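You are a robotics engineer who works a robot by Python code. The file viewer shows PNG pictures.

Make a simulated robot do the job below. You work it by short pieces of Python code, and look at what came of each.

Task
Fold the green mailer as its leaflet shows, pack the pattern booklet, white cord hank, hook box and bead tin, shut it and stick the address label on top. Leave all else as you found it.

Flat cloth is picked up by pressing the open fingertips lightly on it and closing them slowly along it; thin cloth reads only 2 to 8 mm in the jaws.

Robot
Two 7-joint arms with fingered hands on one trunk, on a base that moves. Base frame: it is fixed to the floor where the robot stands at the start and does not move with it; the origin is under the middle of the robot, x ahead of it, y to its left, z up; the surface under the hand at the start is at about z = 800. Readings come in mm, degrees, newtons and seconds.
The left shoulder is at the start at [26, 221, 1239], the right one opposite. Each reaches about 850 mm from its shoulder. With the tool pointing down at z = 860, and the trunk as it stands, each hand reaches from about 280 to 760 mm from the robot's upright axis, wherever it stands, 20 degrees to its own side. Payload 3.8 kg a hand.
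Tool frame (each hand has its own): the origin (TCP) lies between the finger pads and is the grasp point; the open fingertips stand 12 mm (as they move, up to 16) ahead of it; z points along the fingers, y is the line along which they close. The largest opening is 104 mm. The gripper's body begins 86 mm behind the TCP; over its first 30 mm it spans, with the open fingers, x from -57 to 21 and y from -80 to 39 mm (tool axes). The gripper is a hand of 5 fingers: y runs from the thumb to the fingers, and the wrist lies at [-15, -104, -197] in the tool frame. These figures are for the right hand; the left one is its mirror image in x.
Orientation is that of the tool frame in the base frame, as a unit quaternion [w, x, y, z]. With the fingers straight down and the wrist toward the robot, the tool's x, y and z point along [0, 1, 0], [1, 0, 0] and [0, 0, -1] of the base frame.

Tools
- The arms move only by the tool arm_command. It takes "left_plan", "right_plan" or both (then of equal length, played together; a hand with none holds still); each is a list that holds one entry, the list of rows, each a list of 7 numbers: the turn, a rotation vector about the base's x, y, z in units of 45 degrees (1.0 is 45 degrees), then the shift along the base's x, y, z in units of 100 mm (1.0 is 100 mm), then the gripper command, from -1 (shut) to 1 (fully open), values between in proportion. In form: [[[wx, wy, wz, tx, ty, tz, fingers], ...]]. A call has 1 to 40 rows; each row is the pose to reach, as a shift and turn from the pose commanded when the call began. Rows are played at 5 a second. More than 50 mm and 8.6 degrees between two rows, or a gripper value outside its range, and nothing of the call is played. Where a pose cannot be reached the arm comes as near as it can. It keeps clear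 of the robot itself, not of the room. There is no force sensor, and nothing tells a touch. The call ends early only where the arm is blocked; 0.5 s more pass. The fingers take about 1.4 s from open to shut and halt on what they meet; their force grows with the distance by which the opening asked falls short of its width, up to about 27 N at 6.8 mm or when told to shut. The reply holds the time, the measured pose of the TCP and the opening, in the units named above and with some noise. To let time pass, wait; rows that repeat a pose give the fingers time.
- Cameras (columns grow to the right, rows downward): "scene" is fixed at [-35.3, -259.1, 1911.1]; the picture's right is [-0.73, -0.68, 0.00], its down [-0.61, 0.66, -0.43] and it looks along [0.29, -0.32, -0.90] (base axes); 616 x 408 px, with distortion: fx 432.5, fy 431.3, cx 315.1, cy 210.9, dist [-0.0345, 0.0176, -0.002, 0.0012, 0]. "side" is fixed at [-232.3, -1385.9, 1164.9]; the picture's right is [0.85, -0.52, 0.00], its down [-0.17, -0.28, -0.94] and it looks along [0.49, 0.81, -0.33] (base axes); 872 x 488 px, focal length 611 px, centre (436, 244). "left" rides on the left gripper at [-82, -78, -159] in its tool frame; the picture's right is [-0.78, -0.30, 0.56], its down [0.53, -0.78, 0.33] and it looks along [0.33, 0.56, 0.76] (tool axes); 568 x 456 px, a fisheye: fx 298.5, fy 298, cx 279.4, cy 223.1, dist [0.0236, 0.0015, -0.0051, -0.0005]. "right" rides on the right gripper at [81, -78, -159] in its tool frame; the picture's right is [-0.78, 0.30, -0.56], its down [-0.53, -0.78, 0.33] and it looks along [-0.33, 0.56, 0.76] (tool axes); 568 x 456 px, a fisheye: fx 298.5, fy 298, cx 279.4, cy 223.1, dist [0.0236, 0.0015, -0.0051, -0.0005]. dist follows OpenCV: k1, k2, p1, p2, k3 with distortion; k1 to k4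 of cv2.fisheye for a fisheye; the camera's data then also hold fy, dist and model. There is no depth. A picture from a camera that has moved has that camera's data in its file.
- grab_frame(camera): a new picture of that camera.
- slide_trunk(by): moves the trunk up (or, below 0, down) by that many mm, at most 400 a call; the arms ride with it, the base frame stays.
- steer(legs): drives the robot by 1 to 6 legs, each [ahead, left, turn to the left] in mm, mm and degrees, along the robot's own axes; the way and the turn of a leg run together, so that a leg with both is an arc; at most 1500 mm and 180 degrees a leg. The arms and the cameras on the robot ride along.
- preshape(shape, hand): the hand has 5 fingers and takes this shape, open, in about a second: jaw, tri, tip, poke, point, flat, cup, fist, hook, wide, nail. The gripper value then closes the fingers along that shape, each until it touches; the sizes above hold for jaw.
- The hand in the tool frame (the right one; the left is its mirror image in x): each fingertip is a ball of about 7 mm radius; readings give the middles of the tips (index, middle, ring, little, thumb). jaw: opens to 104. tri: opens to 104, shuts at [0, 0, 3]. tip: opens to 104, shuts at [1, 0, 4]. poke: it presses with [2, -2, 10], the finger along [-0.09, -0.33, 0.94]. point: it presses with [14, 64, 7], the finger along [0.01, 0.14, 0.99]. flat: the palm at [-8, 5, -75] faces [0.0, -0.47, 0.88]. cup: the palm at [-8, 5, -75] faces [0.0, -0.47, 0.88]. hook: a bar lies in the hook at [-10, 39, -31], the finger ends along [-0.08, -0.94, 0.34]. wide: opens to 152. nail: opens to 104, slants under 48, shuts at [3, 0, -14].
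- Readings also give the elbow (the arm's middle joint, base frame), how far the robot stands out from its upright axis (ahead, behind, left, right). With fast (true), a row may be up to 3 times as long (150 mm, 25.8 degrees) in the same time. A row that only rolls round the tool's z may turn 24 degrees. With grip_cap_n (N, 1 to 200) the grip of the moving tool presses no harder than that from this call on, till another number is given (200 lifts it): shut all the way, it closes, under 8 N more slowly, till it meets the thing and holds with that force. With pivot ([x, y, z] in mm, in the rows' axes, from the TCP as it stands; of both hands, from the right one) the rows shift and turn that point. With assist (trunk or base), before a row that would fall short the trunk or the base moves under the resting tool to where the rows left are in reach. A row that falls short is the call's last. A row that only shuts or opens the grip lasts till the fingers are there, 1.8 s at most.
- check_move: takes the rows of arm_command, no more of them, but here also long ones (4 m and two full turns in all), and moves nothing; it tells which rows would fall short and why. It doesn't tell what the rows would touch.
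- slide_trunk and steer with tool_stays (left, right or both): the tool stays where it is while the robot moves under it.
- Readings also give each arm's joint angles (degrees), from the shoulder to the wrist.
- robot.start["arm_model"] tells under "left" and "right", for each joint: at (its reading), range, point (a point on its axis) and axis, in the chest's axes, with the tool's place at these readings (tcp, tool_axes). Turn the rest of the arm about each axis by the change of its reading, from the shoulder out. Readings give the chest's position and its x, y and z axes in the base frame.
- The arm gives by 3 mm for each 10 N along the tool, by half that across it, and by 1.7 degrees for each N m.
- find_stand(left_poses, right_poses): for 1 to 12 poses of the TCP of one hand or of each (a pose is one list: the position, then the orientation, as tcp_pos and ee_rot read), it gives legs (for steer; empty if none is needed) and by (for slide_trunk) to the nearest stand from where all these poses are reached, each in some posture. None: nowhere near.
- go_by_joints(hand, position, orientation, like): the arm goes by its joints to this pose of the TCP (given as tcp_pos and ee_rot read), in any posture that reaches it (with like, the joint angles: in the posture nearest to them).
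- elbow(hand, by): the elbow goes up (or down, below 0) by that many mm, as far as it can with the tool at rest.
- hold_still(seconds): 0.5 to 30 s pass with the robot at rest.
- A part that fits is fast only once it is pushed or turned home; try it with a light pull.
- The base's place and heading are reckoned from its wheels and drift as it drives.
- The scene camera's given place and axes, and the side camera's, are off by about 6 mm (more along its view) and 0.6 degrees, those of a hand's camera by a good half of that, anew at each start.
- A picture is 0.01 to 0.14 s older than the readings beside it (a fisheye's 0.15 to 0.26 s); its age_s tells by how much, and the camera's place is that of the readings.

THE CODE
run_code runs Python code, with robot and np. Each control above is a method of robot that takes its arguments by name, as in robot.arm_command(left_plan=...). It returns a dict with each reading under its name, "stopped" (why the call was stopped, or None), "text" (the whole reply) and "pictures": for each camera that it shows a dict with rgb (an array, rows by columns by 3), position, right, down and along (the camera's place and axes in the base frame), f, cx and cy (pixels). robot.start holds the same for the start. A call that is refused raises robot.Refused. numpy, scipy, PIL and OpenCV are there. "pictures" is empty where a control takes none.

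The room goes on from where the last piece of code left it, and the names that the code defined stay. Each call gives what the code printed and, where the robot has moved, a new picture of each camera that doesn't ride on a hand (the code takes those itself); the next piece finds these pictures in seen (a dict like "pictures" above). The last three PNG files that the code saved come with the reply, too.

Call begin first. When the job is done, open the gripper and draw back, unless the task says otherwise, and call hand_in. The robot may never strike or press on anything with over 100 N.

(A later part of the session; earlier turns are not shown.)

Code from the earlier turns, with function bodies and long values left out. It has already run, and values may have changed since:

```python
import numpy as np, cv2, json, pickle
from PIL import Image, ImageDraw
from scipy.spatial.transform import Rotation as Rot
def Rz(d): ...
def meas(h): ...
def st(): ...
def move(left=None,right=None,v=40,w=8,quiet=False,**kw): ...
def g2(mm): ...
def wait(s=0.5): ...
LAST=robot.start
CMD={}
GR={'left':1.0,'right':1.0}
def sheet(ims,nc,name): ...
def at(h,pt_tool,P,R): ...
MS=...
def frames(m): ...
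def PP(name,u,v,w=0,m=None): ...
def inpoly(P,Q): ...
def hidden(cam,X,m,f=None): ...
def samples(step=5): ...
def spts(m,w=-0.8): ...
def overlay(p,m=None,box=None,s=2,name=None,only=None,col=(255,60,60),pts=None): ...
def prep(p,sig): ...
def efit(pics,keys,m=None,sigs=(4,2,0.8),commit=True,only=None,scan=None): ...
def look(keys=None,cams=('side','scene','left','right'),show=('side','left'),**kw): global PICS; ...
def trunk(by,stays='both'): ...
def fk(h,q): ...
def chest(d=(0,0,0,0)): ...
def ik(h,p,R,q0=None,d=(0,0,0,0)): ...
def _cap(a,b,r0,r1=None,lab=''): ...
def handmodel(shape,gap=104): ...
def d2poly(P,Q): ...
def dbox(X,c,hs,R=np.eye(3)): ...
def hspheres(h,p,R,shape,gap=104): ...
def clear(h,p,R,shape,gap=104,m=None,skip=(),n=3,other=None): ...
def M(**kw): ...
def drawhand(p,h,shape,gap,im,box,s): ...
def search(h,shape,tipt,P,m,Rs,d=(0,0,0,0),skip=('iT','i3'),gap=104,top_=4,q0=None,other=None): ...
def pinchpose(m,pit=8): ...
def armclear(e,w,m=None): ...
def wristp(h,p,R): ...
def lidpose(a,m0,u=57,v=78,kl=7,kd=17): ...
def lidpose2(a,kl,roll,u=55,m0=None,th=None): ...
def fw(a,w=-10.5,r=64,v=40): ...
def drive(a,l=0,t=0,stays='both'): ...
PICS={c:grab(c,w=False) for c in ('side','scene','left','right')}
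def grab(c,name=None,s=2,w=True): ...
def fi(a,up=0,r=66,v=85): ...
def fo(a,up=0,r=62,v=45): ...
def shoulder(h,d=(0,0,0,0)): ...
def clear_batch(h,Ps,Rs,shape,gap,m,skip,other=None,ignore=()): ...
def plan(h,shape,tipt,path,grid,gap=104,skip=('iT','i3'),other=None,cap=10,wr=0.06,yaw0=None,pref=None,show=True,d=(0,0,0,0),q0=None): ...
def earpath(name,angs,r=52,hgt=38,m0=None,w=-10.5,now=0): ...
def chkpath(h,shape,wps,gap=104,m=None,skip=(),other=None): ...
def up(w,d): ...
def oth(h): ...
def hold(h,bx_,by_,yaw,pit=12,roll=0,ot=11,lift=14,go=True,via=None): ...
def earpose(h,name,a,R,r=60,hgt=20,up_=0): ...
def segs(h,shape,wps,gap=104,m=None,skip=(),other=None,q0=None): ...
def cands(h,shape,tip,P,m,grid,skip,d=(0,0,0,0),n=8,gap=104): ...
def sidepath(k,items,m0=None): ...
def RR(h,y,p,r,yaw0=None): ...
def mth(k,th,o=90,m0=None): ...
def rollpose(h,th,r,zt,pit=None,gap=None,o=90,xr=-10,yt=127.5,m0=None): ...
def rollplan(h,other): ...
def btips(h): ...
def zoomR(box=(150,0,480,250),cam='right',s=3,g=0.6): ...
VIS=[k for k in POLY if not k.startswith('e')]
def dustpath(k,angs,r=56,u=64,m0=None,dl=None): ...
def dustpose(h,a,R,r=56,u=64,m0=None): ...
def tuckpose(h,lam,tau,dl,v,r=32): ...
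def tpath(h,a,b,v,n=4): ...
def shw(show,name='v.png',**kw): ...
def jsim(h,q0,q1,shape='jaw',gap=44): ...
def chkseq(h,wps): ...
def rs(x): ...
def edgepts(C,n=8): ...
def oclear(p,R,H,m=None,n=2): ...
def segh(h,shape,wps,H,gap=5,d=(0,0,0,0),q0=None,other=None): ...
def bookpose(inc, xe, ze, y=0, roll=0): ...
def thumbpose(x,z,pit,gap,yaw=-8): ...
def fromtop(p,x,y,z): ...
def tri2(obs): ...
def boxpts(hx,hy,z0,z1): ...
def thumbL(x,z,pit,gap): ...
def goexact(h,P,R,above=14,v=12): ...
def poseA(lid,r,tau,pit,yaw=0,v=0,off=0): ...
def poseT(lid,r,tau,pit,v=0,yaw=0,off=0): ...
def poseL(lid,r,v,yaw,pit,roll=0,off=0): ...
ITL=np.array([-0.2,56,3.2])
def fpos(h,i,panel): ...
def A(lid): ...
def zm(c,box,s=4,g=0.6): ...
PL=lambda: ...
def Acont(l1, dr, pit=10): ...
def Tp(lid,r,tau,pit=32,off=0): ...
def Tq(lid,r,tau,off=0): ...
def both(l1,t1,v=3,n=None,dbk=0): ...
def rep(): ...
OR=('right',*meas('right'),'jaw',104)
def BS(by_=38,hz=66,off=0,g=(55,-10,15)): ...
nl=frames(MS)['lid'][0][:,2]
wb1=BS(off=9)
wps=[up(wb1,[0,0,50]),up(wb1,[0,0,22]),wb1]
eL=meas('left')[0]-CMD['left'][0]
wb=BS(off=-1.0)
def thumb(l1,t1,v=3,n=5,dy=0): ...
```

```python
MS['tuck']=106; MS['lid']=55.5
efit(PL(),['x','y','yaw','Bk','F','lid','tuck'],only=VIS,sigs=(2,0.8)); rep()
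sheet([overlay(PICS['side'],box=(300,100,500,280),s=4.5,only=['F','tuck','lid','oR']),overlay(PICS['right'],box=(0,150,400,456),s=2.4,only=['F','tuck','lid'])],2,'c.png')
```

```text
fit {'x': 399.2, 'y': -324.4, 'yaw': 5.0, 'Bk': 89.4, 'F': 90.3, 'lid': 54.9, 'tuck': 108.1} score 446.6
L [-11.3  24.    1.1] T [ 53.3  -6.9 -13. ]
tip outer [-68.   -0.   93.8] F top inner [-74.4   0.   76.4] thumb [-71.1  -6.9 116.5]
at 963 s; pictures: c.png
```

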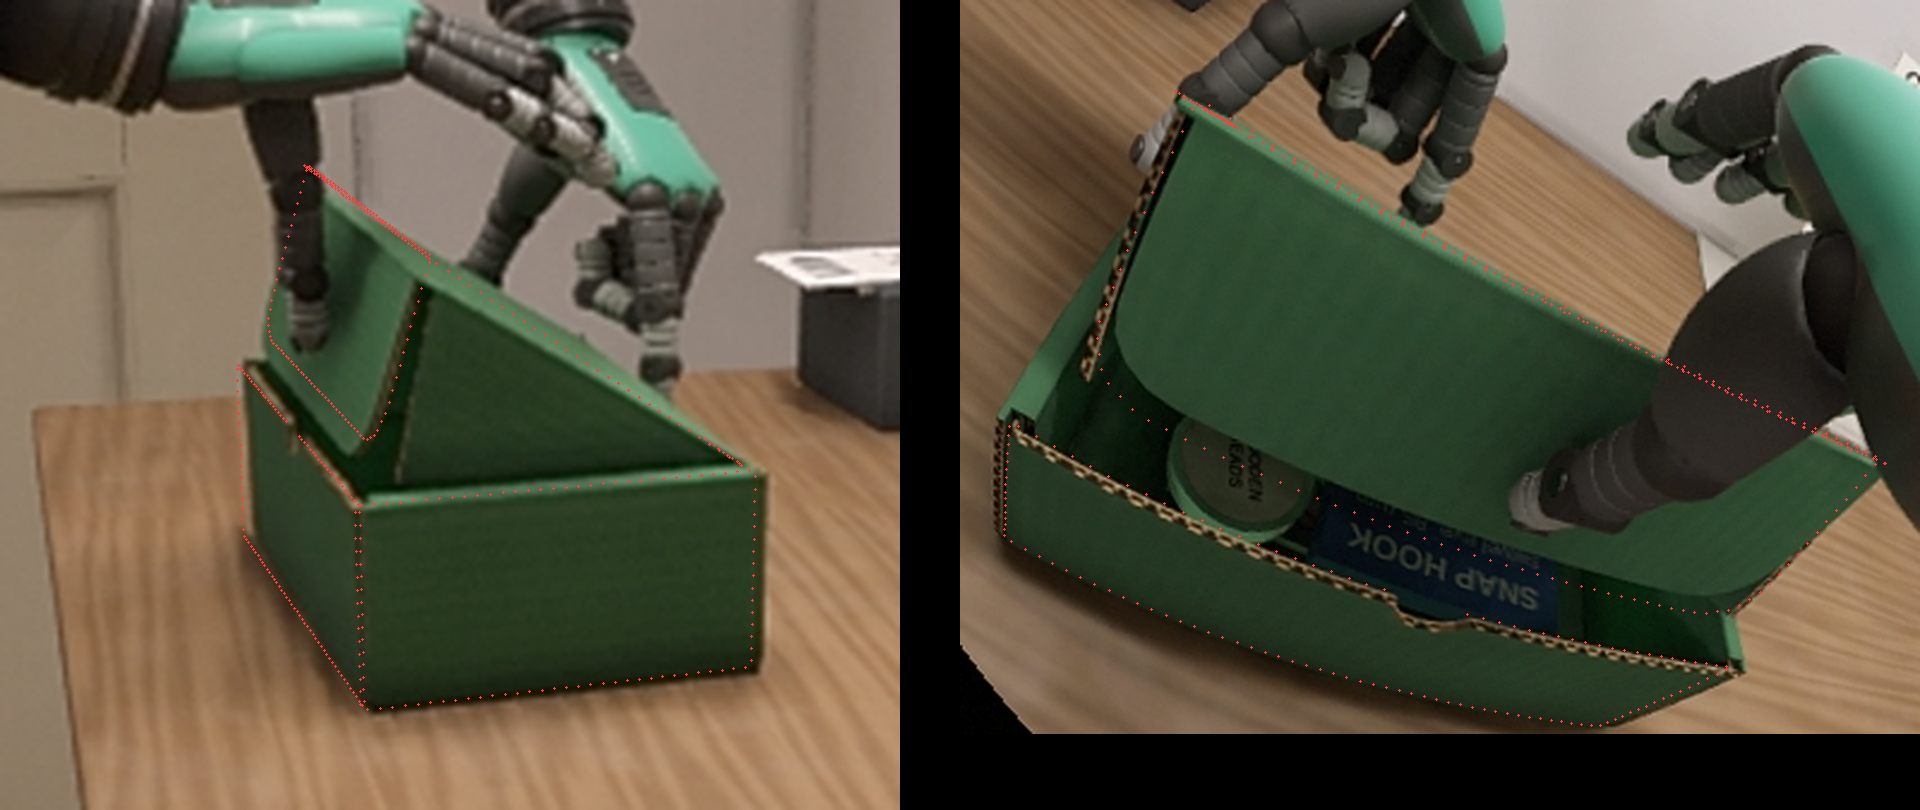

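```python
PICS['side']=grab('side'); PICS['right']=grab('right',w=False)
efit([PICS['side'],PICS['right']],['lid','tuck'],only=VIS,scan={'lid':range(44,60,2),'tuck':range(100,124,3)}); rep()
sheet([overlay(PICS['side'],box=(300,100,500,280),s=4.5,only=['F','tuck','lid','oR']),overlay(PICS['right'],box=(0,150,400,456),s=2.4,only=['F','tuck','lid'])],2,'c.png')
```

```text
fit {'lid': 54.7, 'tuck': 117.9} score 346.3
L [-11.3  24.    1. ] T [ 51.3  -6.9 -22. ]
tip outer [-55.7  -0.   91.4] F top inner [-74.4   0.   76.4] thumb [-71.1  -6.9 116.5]
at 965 s; pictures: c.png
```

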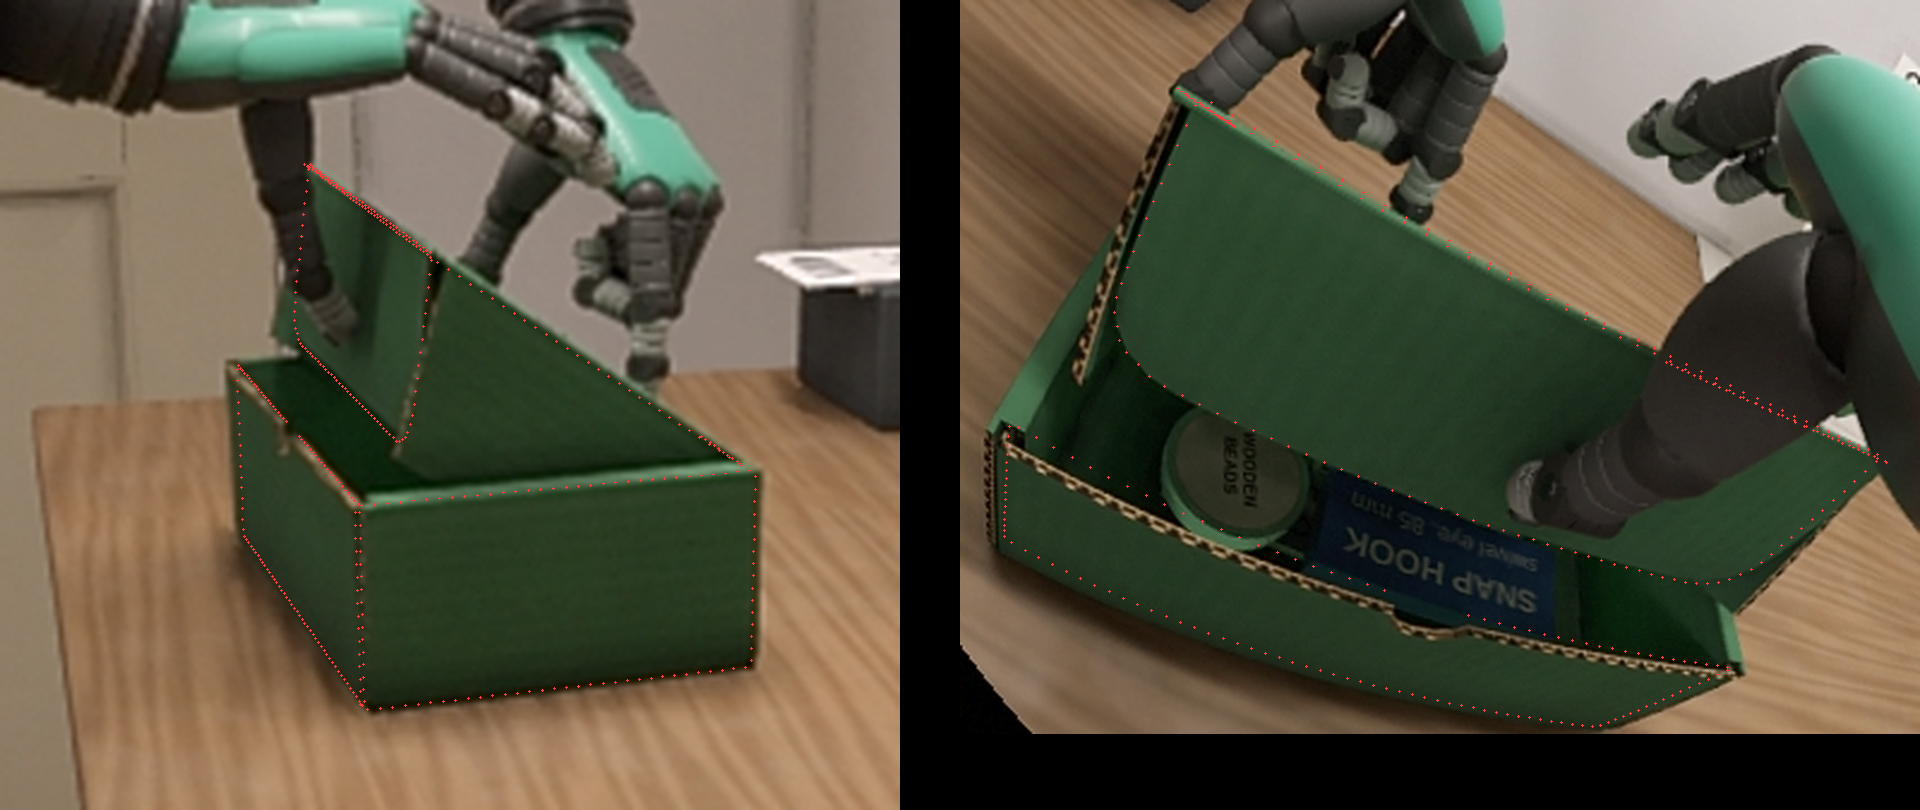

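```python
wait(0.5); st(); print(LAST['right_fingertips'],LAST['left_fingertips'])
PICS['side']=grab('side'); PICS['right']=grab('right',w=False)
efit([PICS['side'],PICS['right']],['x','yaw','lid','tuck'],only=VIS,scan={'lid':range(44,60,2),'tuck':range(100,124,3)}); rep()
sheet([overlay(PICS['side'],box=(300,100,500,280),s=4.5,only=['F','tuck','lid','oR']),overlay(PICS['right'],box=(0,150,400,456),s=2.4,only=['F','tuck','lid'])],2,'c.png')
```

```text
left p [ 445.7 -245.5  881.4] err [2.  5.6 0.4] ang 0.3 gap 85.6 tip q [56, 21, -58, 44, 83, -65, -37] elb [ 143.  -73. 1164.]
right p [ 387.9 -334.5  953.2] err [-0.5  1.9  0.4] ang 0.3 gap 94.0 jaw q [30, 16, -68, 98, -32, -70, 76] elb [  55. -648. 1068.]
[[7.3, 58.1, 2.7], [-11.0, 59.5, 4.0], [-27.3, 59.0, -0.5], [-43.0, 56.1, -18.5], [1.4, -58.3, 1.1]] [[-1.1, 49.5, 4.2], [9.1, -4.1, -46.8], [25.2, -7.0, -55.1], [36.8, -8.1, -61.7], [-2.0, -56.2, 1.3]]
fit {'x': 396.4, 'yaw': 5.9, 'lid': 54.3, 'tuck': 119.0} score 378.9
L [-8.9 31.3  5.3] T [ 48.3  -3.4 -10.5]
tip outer [-54.2  -0.   91.9] F top inner [-74.4   0.   76.4] thumb [-58.2  -3.4 118.3]
at 969 s; pictures: scene, side, c.png
```

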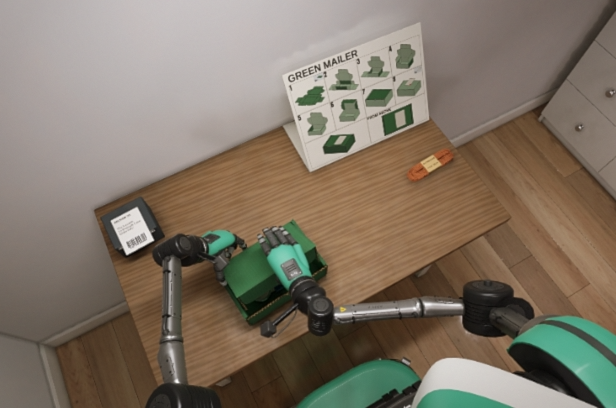

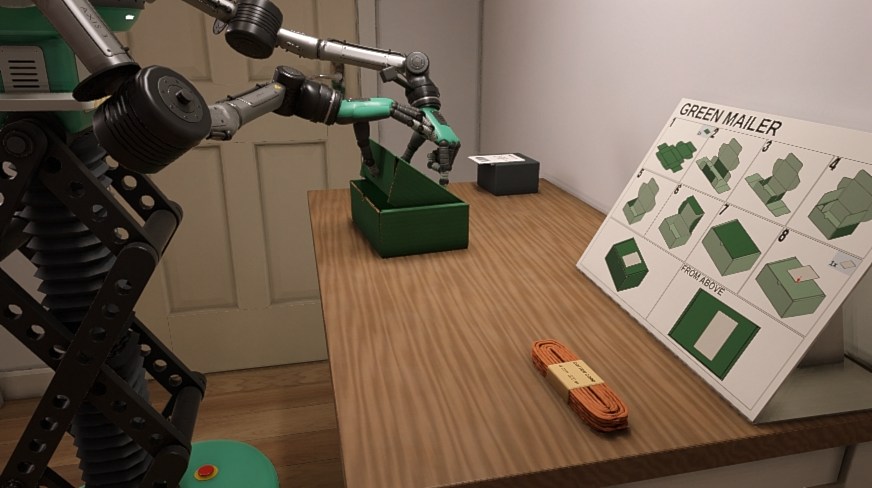

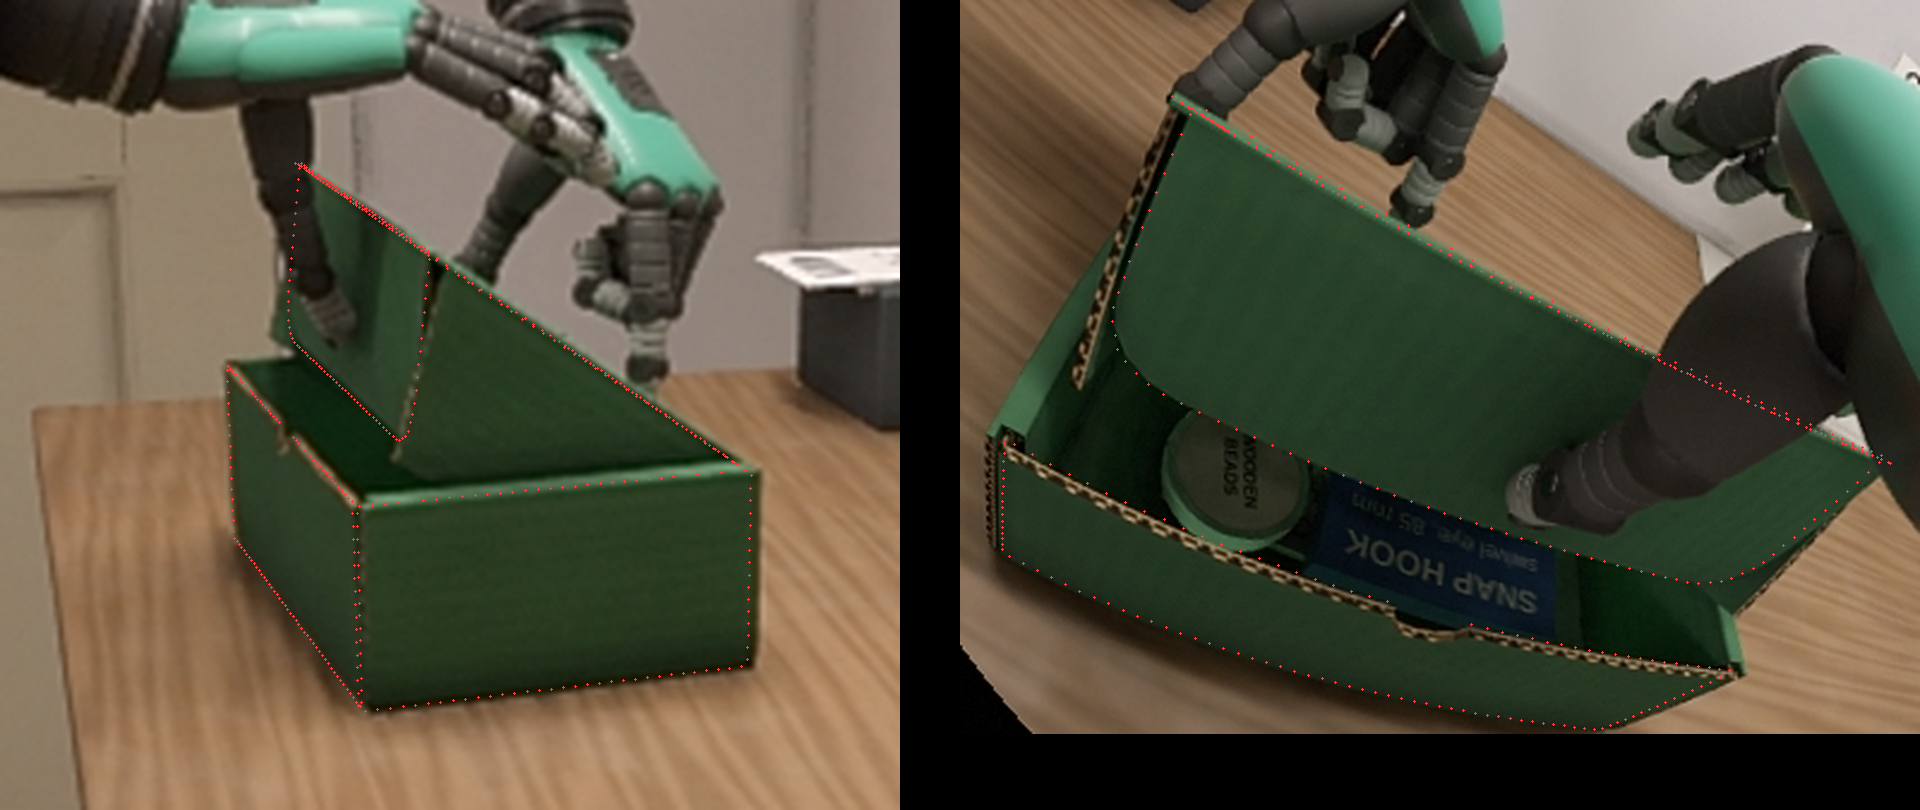

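```python
thumb(66,116.5,v=4)
PICS['side']=grab('side'); PICS['right']=grab('right',w=False); st()
efit([PICS['side'],PICS['right']],['x','yaw','lid','tuck'],only=VIS,scan={'lid':range(54,70,2),'tuck':range(100,124,3)}); rep()
sheet([overlay(PICS['side'],box=(300,100,500,280),s=4.5,only=['F','tuck','lid','oR']),overlay(PICS['right'],box=(0,150,400,456),s=2.4,only=['F','tuck','lid'])],2,'c.png')
```

```text
d [ -7.7  -0.8 -26.8]
left p [ 446.7 -248.1  882.8] err [3.1 3.  1.8] ang 0.3 gap 85.7 tip q [56, 21, -58, 45, 83, -65, -37] elb [ 146.  -74. 1163.]
right p [ 381.  -336.4  927.1] err [0.4 0.7 1.1] ang 0.3 gap 93.1 jaw q [28, 15, -69, 95, -36, -68, 80] elb [  43. -647. 1058.]
left p [ 446.7 -248.1  882.8] err [3.1 3.  1.8] ang 0.3 gap 85.7 tip q [56, 21, -58, 45, 83, -65, -37] elb [ 146.  -74. 1163.]
right p [ 381.  -336.4  927.1] err [0.4 0.7 1.1] ang 0.3 gap 93.1 jaw q [28, 15, -69, 95, -36, -68, 80] elb [  43. -647. 1058.]
fit {'x': 395.3, 'yaw': 5.9, 'lid': 57.7, 'tuck': 116.5} score 288.9
L [-9.9 28.2  2.7] T [65.9 -4.7 -8.2]
tip outer [-58.   -0.   84.6] F top inner [-74.4  -0.   76.4] thumb [-62.1  -4.7  93.3]
at 974 s; pictures: scene, side, c.png
```

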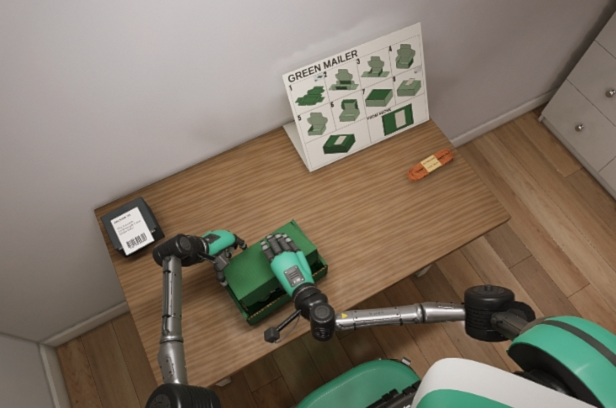

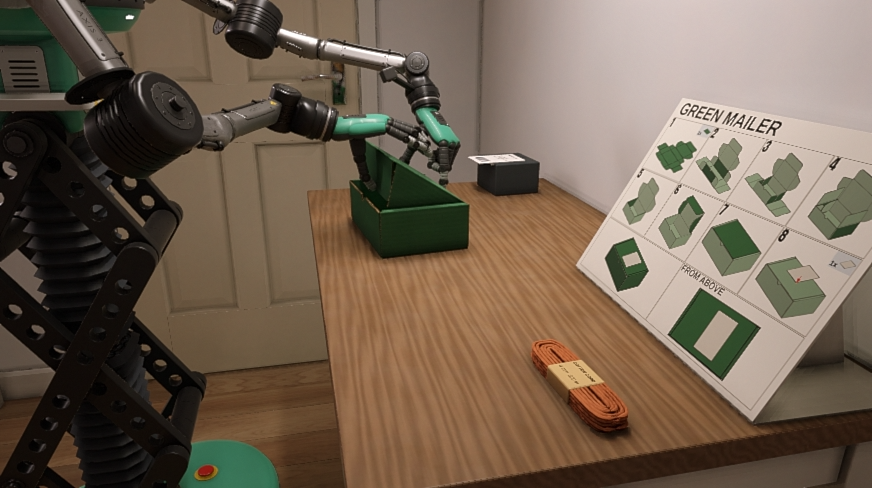

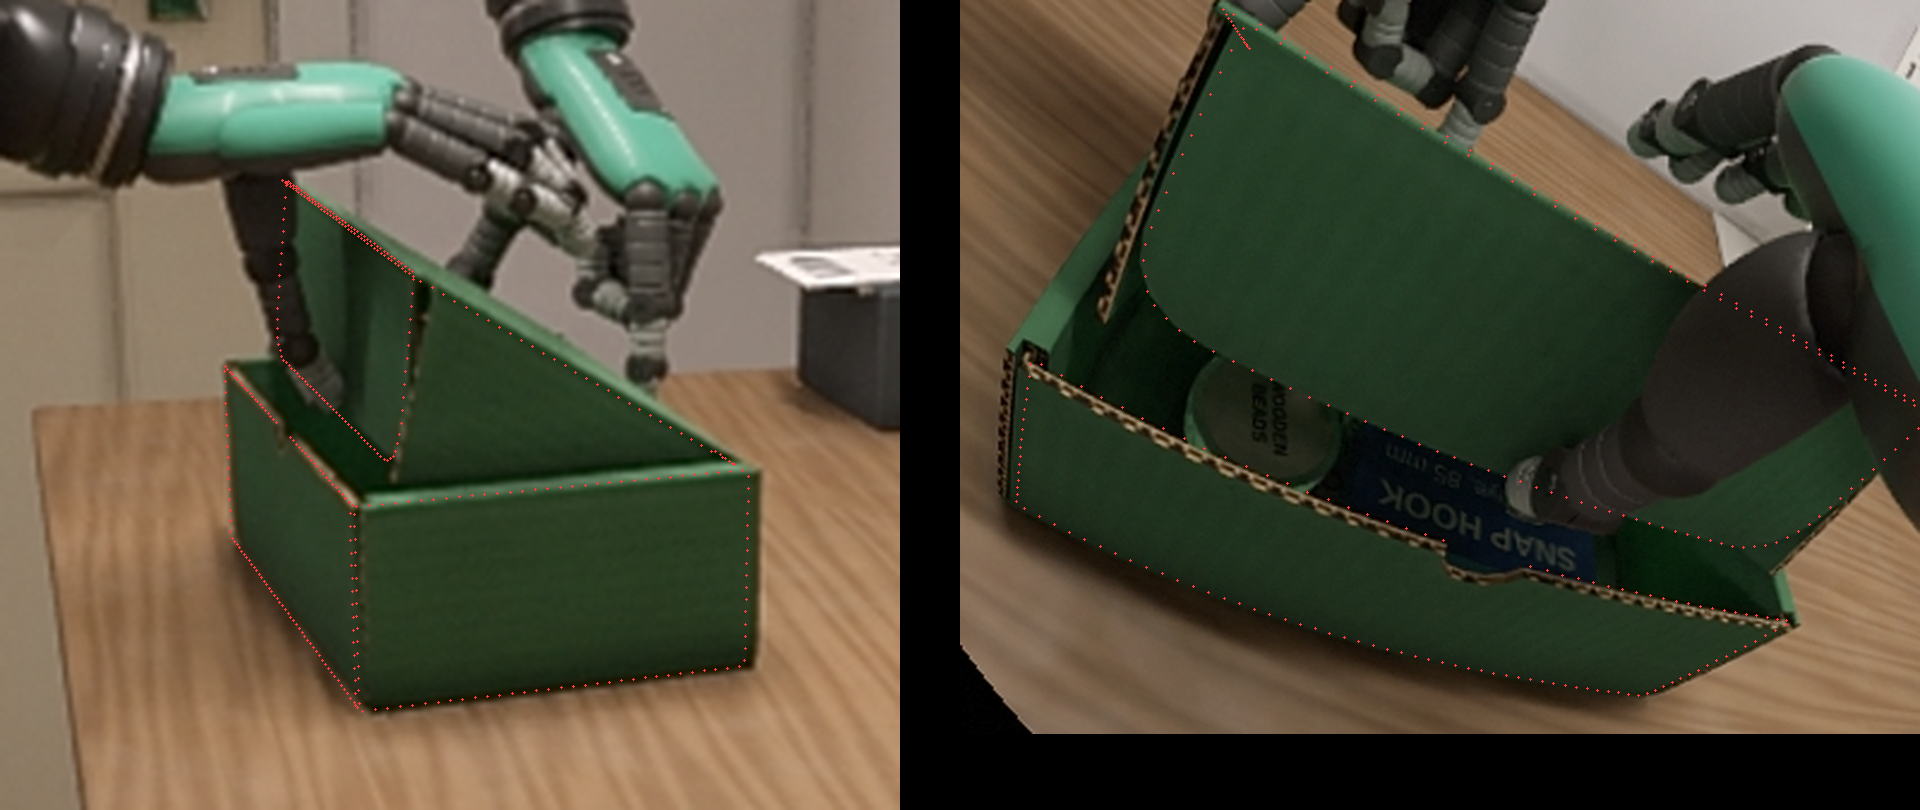

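```python
def look2(keys=('x','yaw','lid','tuck'),scan=None,box=(300,100,500,280)):
    PICS['side']=grab('side'); PICS['right']=grab('right',w=False)
    efit([PICS['side'],PICS['right']],list(keys),only=VIS,scan=scan or {'lid':np.arange(-8,9,2)+MS['lid'],'tuck':np.arange(-12,13,3)+MS['tuck']}); rep()
    print('fingers on lid',fpos('right',0,'lid'),fpos('right',1,'lid'),'gap',LAST['right_finger_gap'],LAST['right_fingertips'])
    sheet([overlay(PICS['side'],box=box,s=4.5,only=['F','tuck','lid','oR']),overlay(PICS['right'],box=(0,150,400,456),s=2.4,only=['F','tuck','lid'])],2,'c.png')
print(fpos('right',0,'lid'),fpos('right',1,'lid'),LAST['right_fingertips'])
p,R=CMD['right']; ty=R[:,1]
move(right=[(p-ty*19.5*t,R,g2(104-31*t)) for t in np.linspace(0,1,9)[1:]],v=4,grip_cap_n=6)
look2()
```

```text
[ 75.9  -7.7 -42.3] [ 75.5 -26.1 -42.2] [[7.3, 58.1, 2.7], [-11.0, 59.5, 4.0], [-27.3, 59.0, -0.5], [-43.0, 56.1, -18.5], [1.6, -56.0, 1.2]]
left p [ 445.9 -248.5  883.6] err [2.2 2.7 2.6] ang 0.3 gap 88.3 tip q [56, 21, -58, 45, 83, -65, -37] elb [ 144.  -76. 1163.]
right p [ 365.3 -336.4  916. ] err [1.3 0.9 0.3] ang 0.3 gap 76.2 jaw q [27, 16, -70, 96, -38, -69, 82] elb [  32. -651. 1056.]
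fit {'x': 395.5, 'yaw': 6.6, 'lid': 56.8, 'tuck': 112.7} score 288.9
L [-8.9 26.8  2.4] T [74.3 -5.  -6. ]
tip outer [-62.7  -0.   87.5] F top inner [-74.4   0.   76.4] thumb [-65.6  -5.   87.7]
fingers on lid [88.7 -6.7 -9.8] [ 87.3 -23.7 -12.3] gap 76.2 [[5.8, 43.8, 3.5], [-10.9, 48.2, 4.7], [-28.3, 44.7, 0.7], [-43.1, 45.4, -12.7], [-0.2, -42.4, 3.1]]
at 979 s; pictures: scene, side, c.png
```

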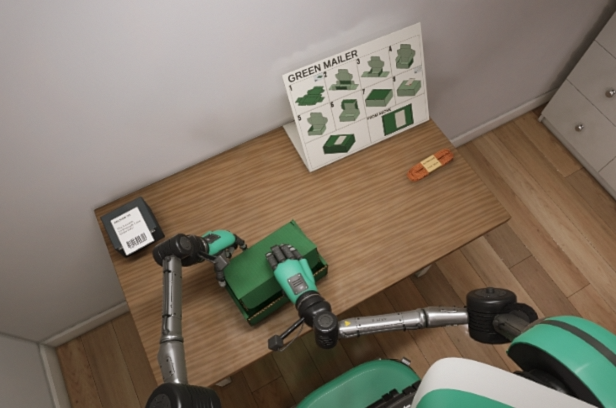

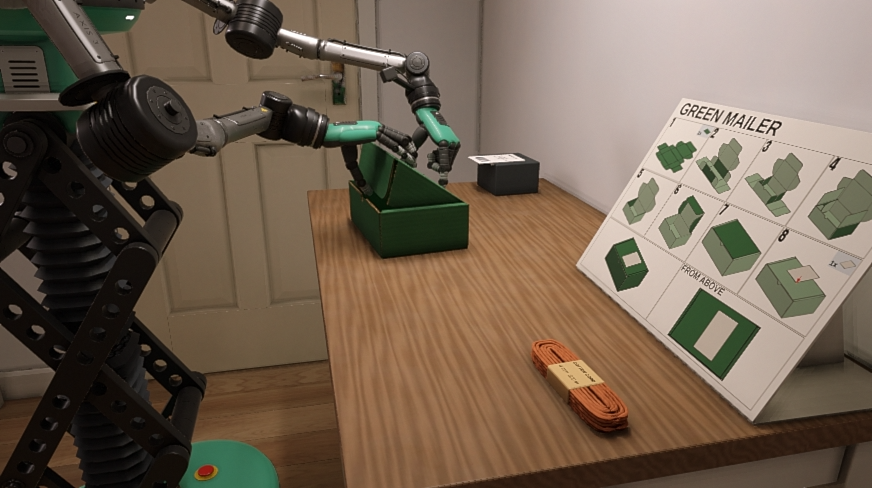

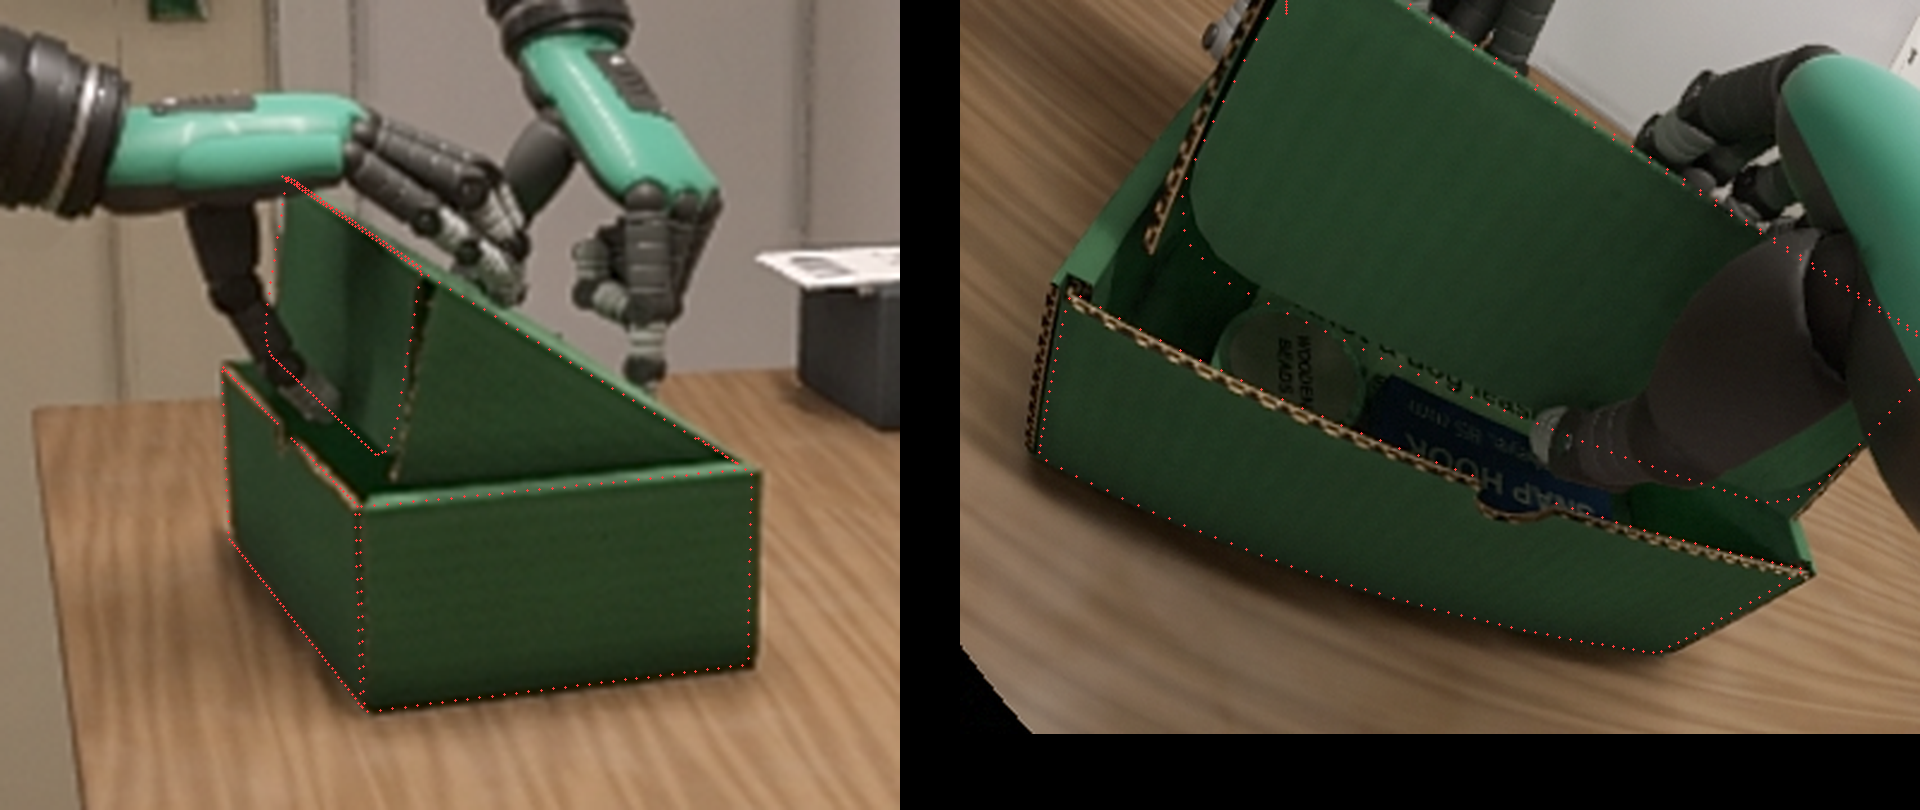

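```python
p,R=CMD['right']; g0=(GR['right']+1)*52; print(g0)
th0=p+R@np.array([0,-(g0/2+7),3.])
ax=frames(MS)['base'][0][:,1]
def cg(dp,dg,d=(0,0,0)):
    R1=Rot.from_rotvec(ax*np.radians(dp)).as_matrix()@R; g=g0+dg
    return (th0+np.array(d)-R1@np.array([0,-(g/2+7),3.]),R1,g2(g))
w=cg(10,-9); print((w[1][:,2]).round(2),R[:,2].round(2),clear('right',w[0],w[1],'jaw',g0-9,M(lid=68,tuck=110),n=5))
move(right=[cg(10*t,-9*t,(0.5*t,0,1.5*t)) for t in np.linspace(0,1,9)[1:]],v=4,grip_cap_n=12)
MS['lid']=66; look2(scan={'lid':np.arange(54,74,2),'tuck':np.arange(98,125,3)})
```

```text
73.0
[ 0.38 -0.01 -0.93] [ 0.53  0.   -0.85] [(-3.3, 'tuck', 'tT'), (-1.1, 'lid', 'mT'), (5.0, 'F', 'tT'), (48.6, 'dR', 'lT'), (72.4, 'iR', 'lT')]
left p [ 446.1 -247.1  882.2] err [2.4 4.  1.2] ang 0.1 gap 103.6 tip q [56, 21, -58, 45, 83, -65, -37] elb [ 144.  -76. 1163.]
right p [ 362.7 -335.8  910.9] err [-1.5  1.2  1.9] ang 0.6 gap 65.0 jaw q [28, 15, -67, 96, -25, -71, 73] elb [  41. -644. 1055.]
fit {'x': 393.7, 'yaw': 6.3, 'lid': 63.1, 'tuck': 116.6} score 326.4
L [-14.5  22.1   1.5] T [55.  -4.4 -9.9]
tip outer [-58.    0.   71.7] F top inner [-74.4  -0.   76.4] thumb [-64.4  -4.4  90.8]
fingers on lid [80.9 -6.3 -6.8] [ 83.4 -22.2  -8. ] gap 65.0 [[5.2, 40.9, 5.0], [-10.8, 41.5, 3.1], [-28.1, 39.5, 0.0], [-42.3, 38.2, -11.8], [0.5, -36.5, 3.0]]
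at 983 s; pictures: scene, side, c.png
```

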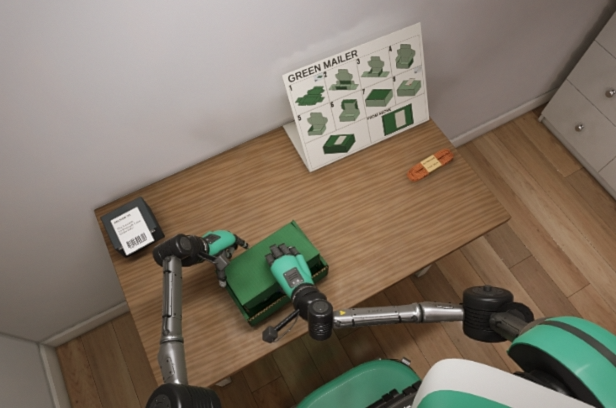

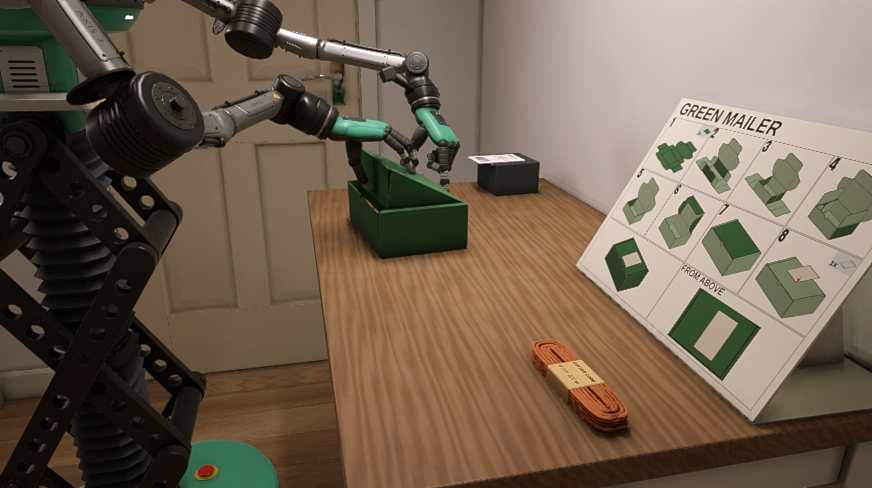

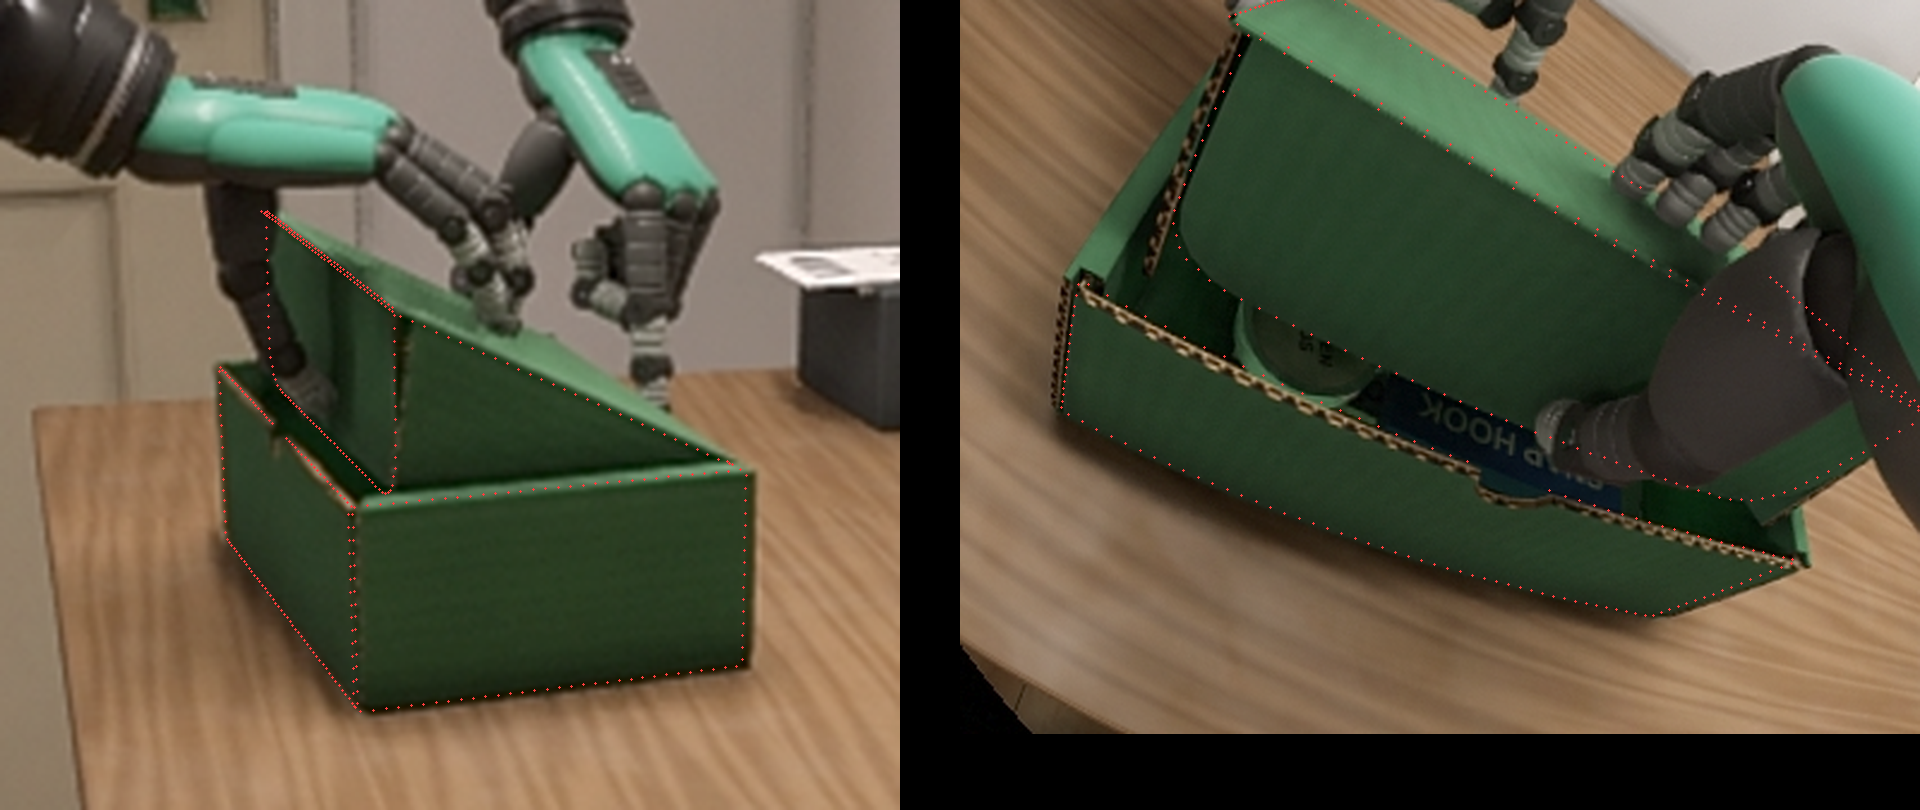

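```python
def corner(thx,thz,lid,r1,yrel):
    Rb,pb=frames(MS)['base']; Tn=pb+Rb@np.array([thx,yrel,thz]); Fn=PP('lid',r1,yrel,-10.2+1.5,M(lid=lid))
    d=Fn-Tn; L=np.linalg.norm(d); pit=np.degrees(np.arctan2(d[2],np.hypot(d[0],d[1])))
    return Tn,Fn,L,pit
def cmove(thx,thz,lid,r1,n=7,v=4):
    # differential to the present measured thumb / finger places
    Rb,pb=frames(MS)['base']; tb=btips('right'); t0=tb[4][[0,2]]; f0=((tb[0]+tb[1])/2)[[0,2]]
    a=(fpos('right',0,'lid')+fpos('right',1,'lid'))/2
    f1=((PP('lid',r1,a[1],a[2],M(lid=lid))-pb)@Rb)[[0,2]]; t1=np.array([thx,thz],float)
    p,R=CMD['right']; g0=(GR['right']+1)*52; out=[]
    for t in np.linspace(0,1,n+1)[1:]:
        tt=t0+(t1-t0)*t; ff=f0+(f1-f0)*t
        dp=np.degrees(np.arctan2(*(f0-t0)[::-1])-np.arctan2(*(ff-tt)[::-1])); g=g0+np.linalg.norm(ff-tt)-np.linalg.norm(f0-t0)
        R1=Rot.from_rotvec(Rb[:,1]*np.radians(dp)).as_matrix()@R; c=(tt+ff-t0-f0)/2
        out.append((p+R@[0,0,3.5]+Rb@[c[0],0,c[1]]-R1@[0,0,3.5],R1,g2(min(g,104))))
    print('dp',round(dp,1),'gap',round(g,1),clear('right',out[-1][0],out[-1][1],'jaw',g,M(lid=lid,tuck=105),skip=('iT','mT','tT','rT'),n=3,other=('left',*meas('left'),'tip',104)))
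    ok=move(right=out,v=v); MS['lid']=lid; return ok
cmove(-73,95,72,80)
look2(scan={'lid':np.arange(62,78,2),'tuck':np.arange(96,120,3)})
```

```text
dp 12.5 gap 64.2 [(-0.3, 'tuck', 't3'), (0.3, 'lid', 'm3'), (14.9, 'F', 't3')]
left p [ 446.2 -247.4  882.1] err [2.5 3.7 1.1] ang 0.1 gap 103.6 tip q [56, 21, -58, 44, 83, -65, -37] elb [ 144.  -76. 1163.]
right p [ 359.1 -333.7  908.7] err [0.3 3.9 3.4] ang 0.6 gap 66.0 jaw q [31, 12, -63, 94, -10, -77, 63] elb [  60. -633. 1064.]
fit {'x': 392.0, 'yaw': 6.5, 'lid': 72.4, 'tuck': 111.6} score 331.2
L [-15.6  21.3   3.3] T [27.4 -2.6 -9.4]
tip outer [-61.8   0.   49.3] F top inner [-74.4   0.   76.4] thumb [-70.8  -2.6  95.5]
fingers on lid [75.7 -4.  -9.2] [ 76.6 -20.9 -11.8] gap 66.0 [[5.2, 40.9, 5.0], [-11.7, 42.8, 3.1], [-27.1, 36.1, 0.3], [-42.3, 38.2, -11.8], [-0.3, -38.4, 3.2]]
at 985 s; pictures: scene, side, c.png
```

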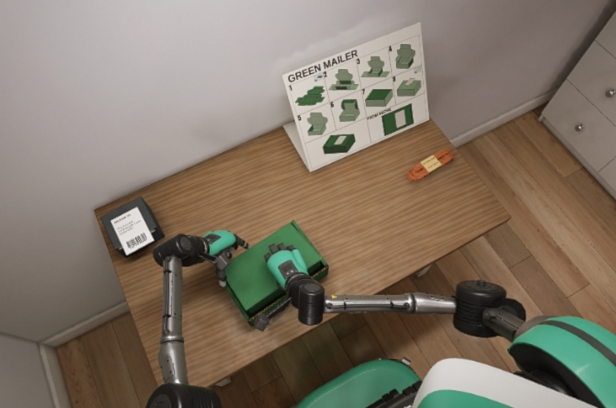

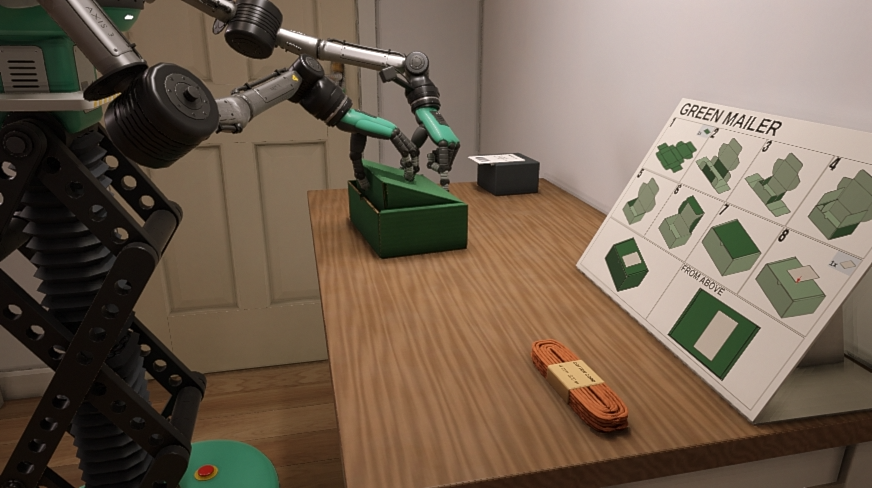

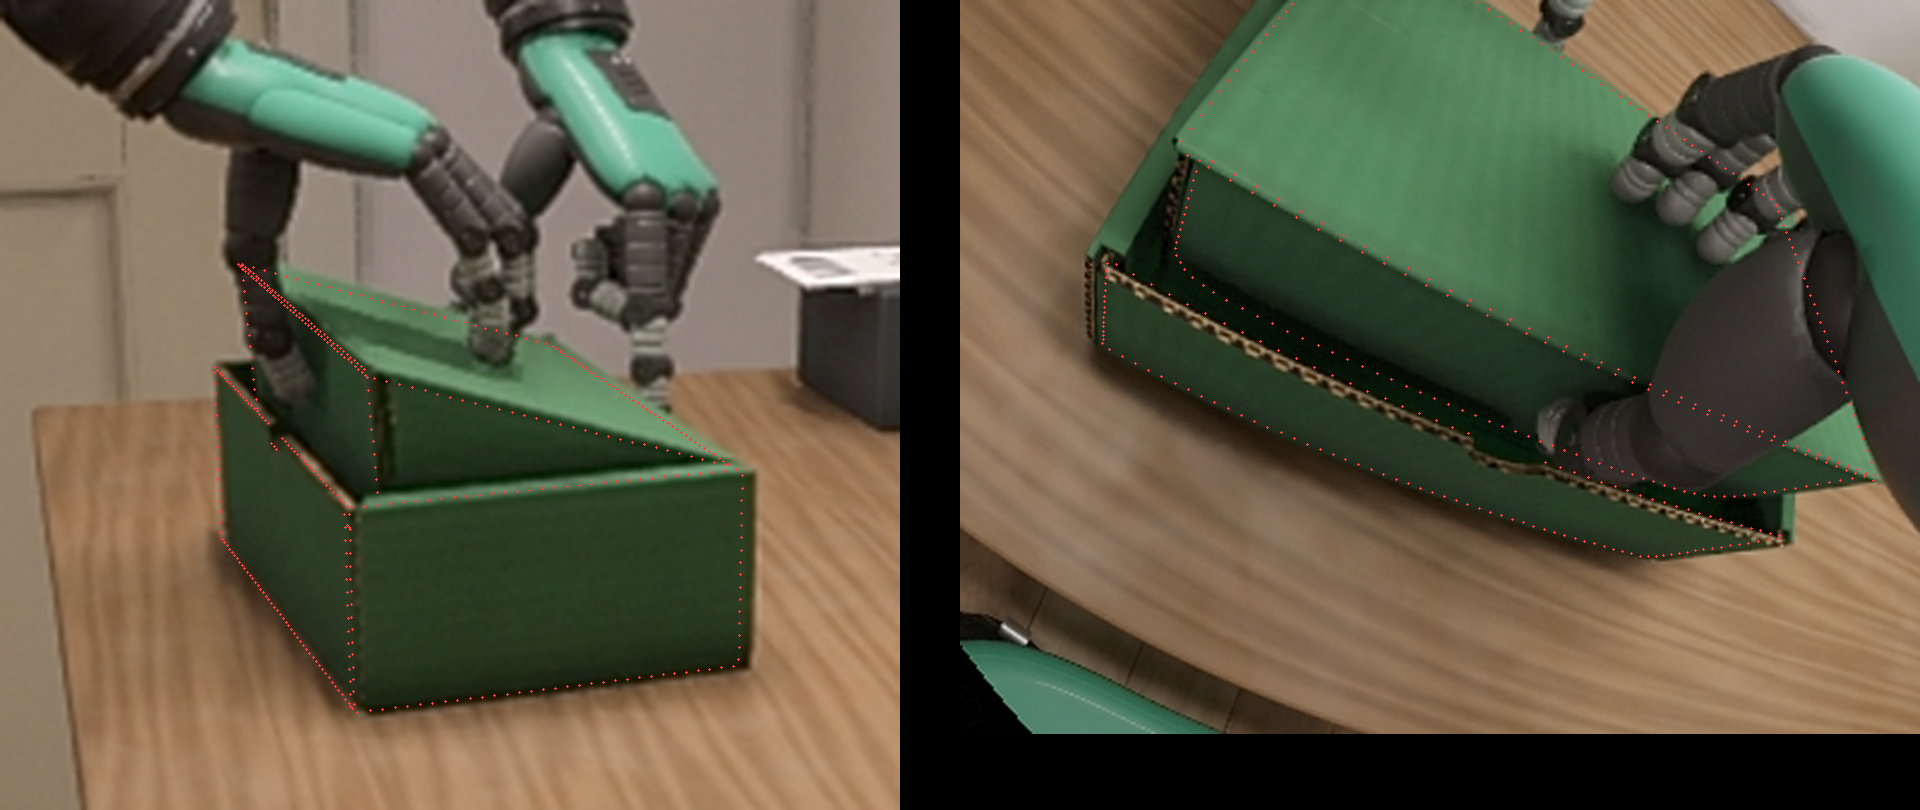

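```python
cmove(-104,103,73,77,n=8,v=5)
look2(scan={'lid':np.arange(66,80,2),'tuck':np.arange(90,115,3)})
Image.open('c.png').save('d.png')
cmove(-108,100,84,77,n=6,v=3)
look2(scan={'lid':np.arange(76,90,2),'tuck':np.arange(88,106,3)})
```

```text
dp 6.9 gap 95.4 [(1.7, 'lid', 'm3'), (23.9, 'tuck', 't2'), (33.3, 'F', 't3')]
left p [ 446.4 -246.4  881.2] err [2.7 4.7 0.2] ang 0.1 gap 103.6 tip q [56, 21, -58, 45, 83, -65, -37] elb [ 144.  -76. 1163.]
right p [ 344.  -338.3  910.7] err [1.8 1.2 1.8] ang 0.2 gap 96.1 jaw q [32, 11, -61, 95, -3, -82, 59] elb [  62. -626. 1070.]
fit {'x': 392.6, 'yaw': 6.5, 'lid': 75.5, 'tuck': 106.2} score 325.0
L [-15.2  22.4   5.1] T [ 13.9  -3.9 -40.8]
tip outer [-67.2  -0.   41.8] F top inner [-74.4  -0.   76.4] thumb [-105.9   -3.9  101.2]
fingers on lid [79.6 -8.  -9.8] [ 78.7 -23.7 -11.4] gap 96.1 [[5.1, 52.1, 4.3], [-10.5, 54.9, 3.9], [-27.3, 55.0, -0.1], [-43.3, 53.0, -16.2], [-0.4, -56.4, 3.5]]
dp 5.4 gap 96.1 [(5.0, 'lid', 'm3'), (27.5, 'tuck', 't3'), (33.6, 'F', 't3')]
left p [ 446.2 -246.4  881.3] err [2.5 4.7 0.3] ang 0.1 gap 103.6 tip q [56, 21, -58, 45, 83, -65, -37] elb [ 144.  -76. 1163.]
right p [ 344.  -337.7  902.7] err [3.2 1.9 0.2] ang 0.4 gap 96.8 jaw q [33, 9, -59, 92, 1, -84, 56] elb [  67. -618. 1072.]
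fit {'x': 390.4, 'yaw': 6.9, 'lid': 93.9, 'tuck': 99.4} score 278.1
L [-14.4  21.6   9.6] T [-36.3  -2.8 -26.3]
tip outer [-57.3  -0.   -4.3] F top inner [-74.4  -0.   76.4] thumb [-104.    -2.8   98.2]
fingers on lid [ 69.7  -7.1 -22.1] [ 70.4 -23.5 -22.8] gap 96.8 [[5.9, 54.2, 3.7], [-10.5, 54.9, 3.9], [-27.3, 55.0, -0.1], [-43.3, 53.0, -16.2], [-0.4, -56.4, 3.5]]
at 989 s; pictures: scene, side, d.png, c.png
```

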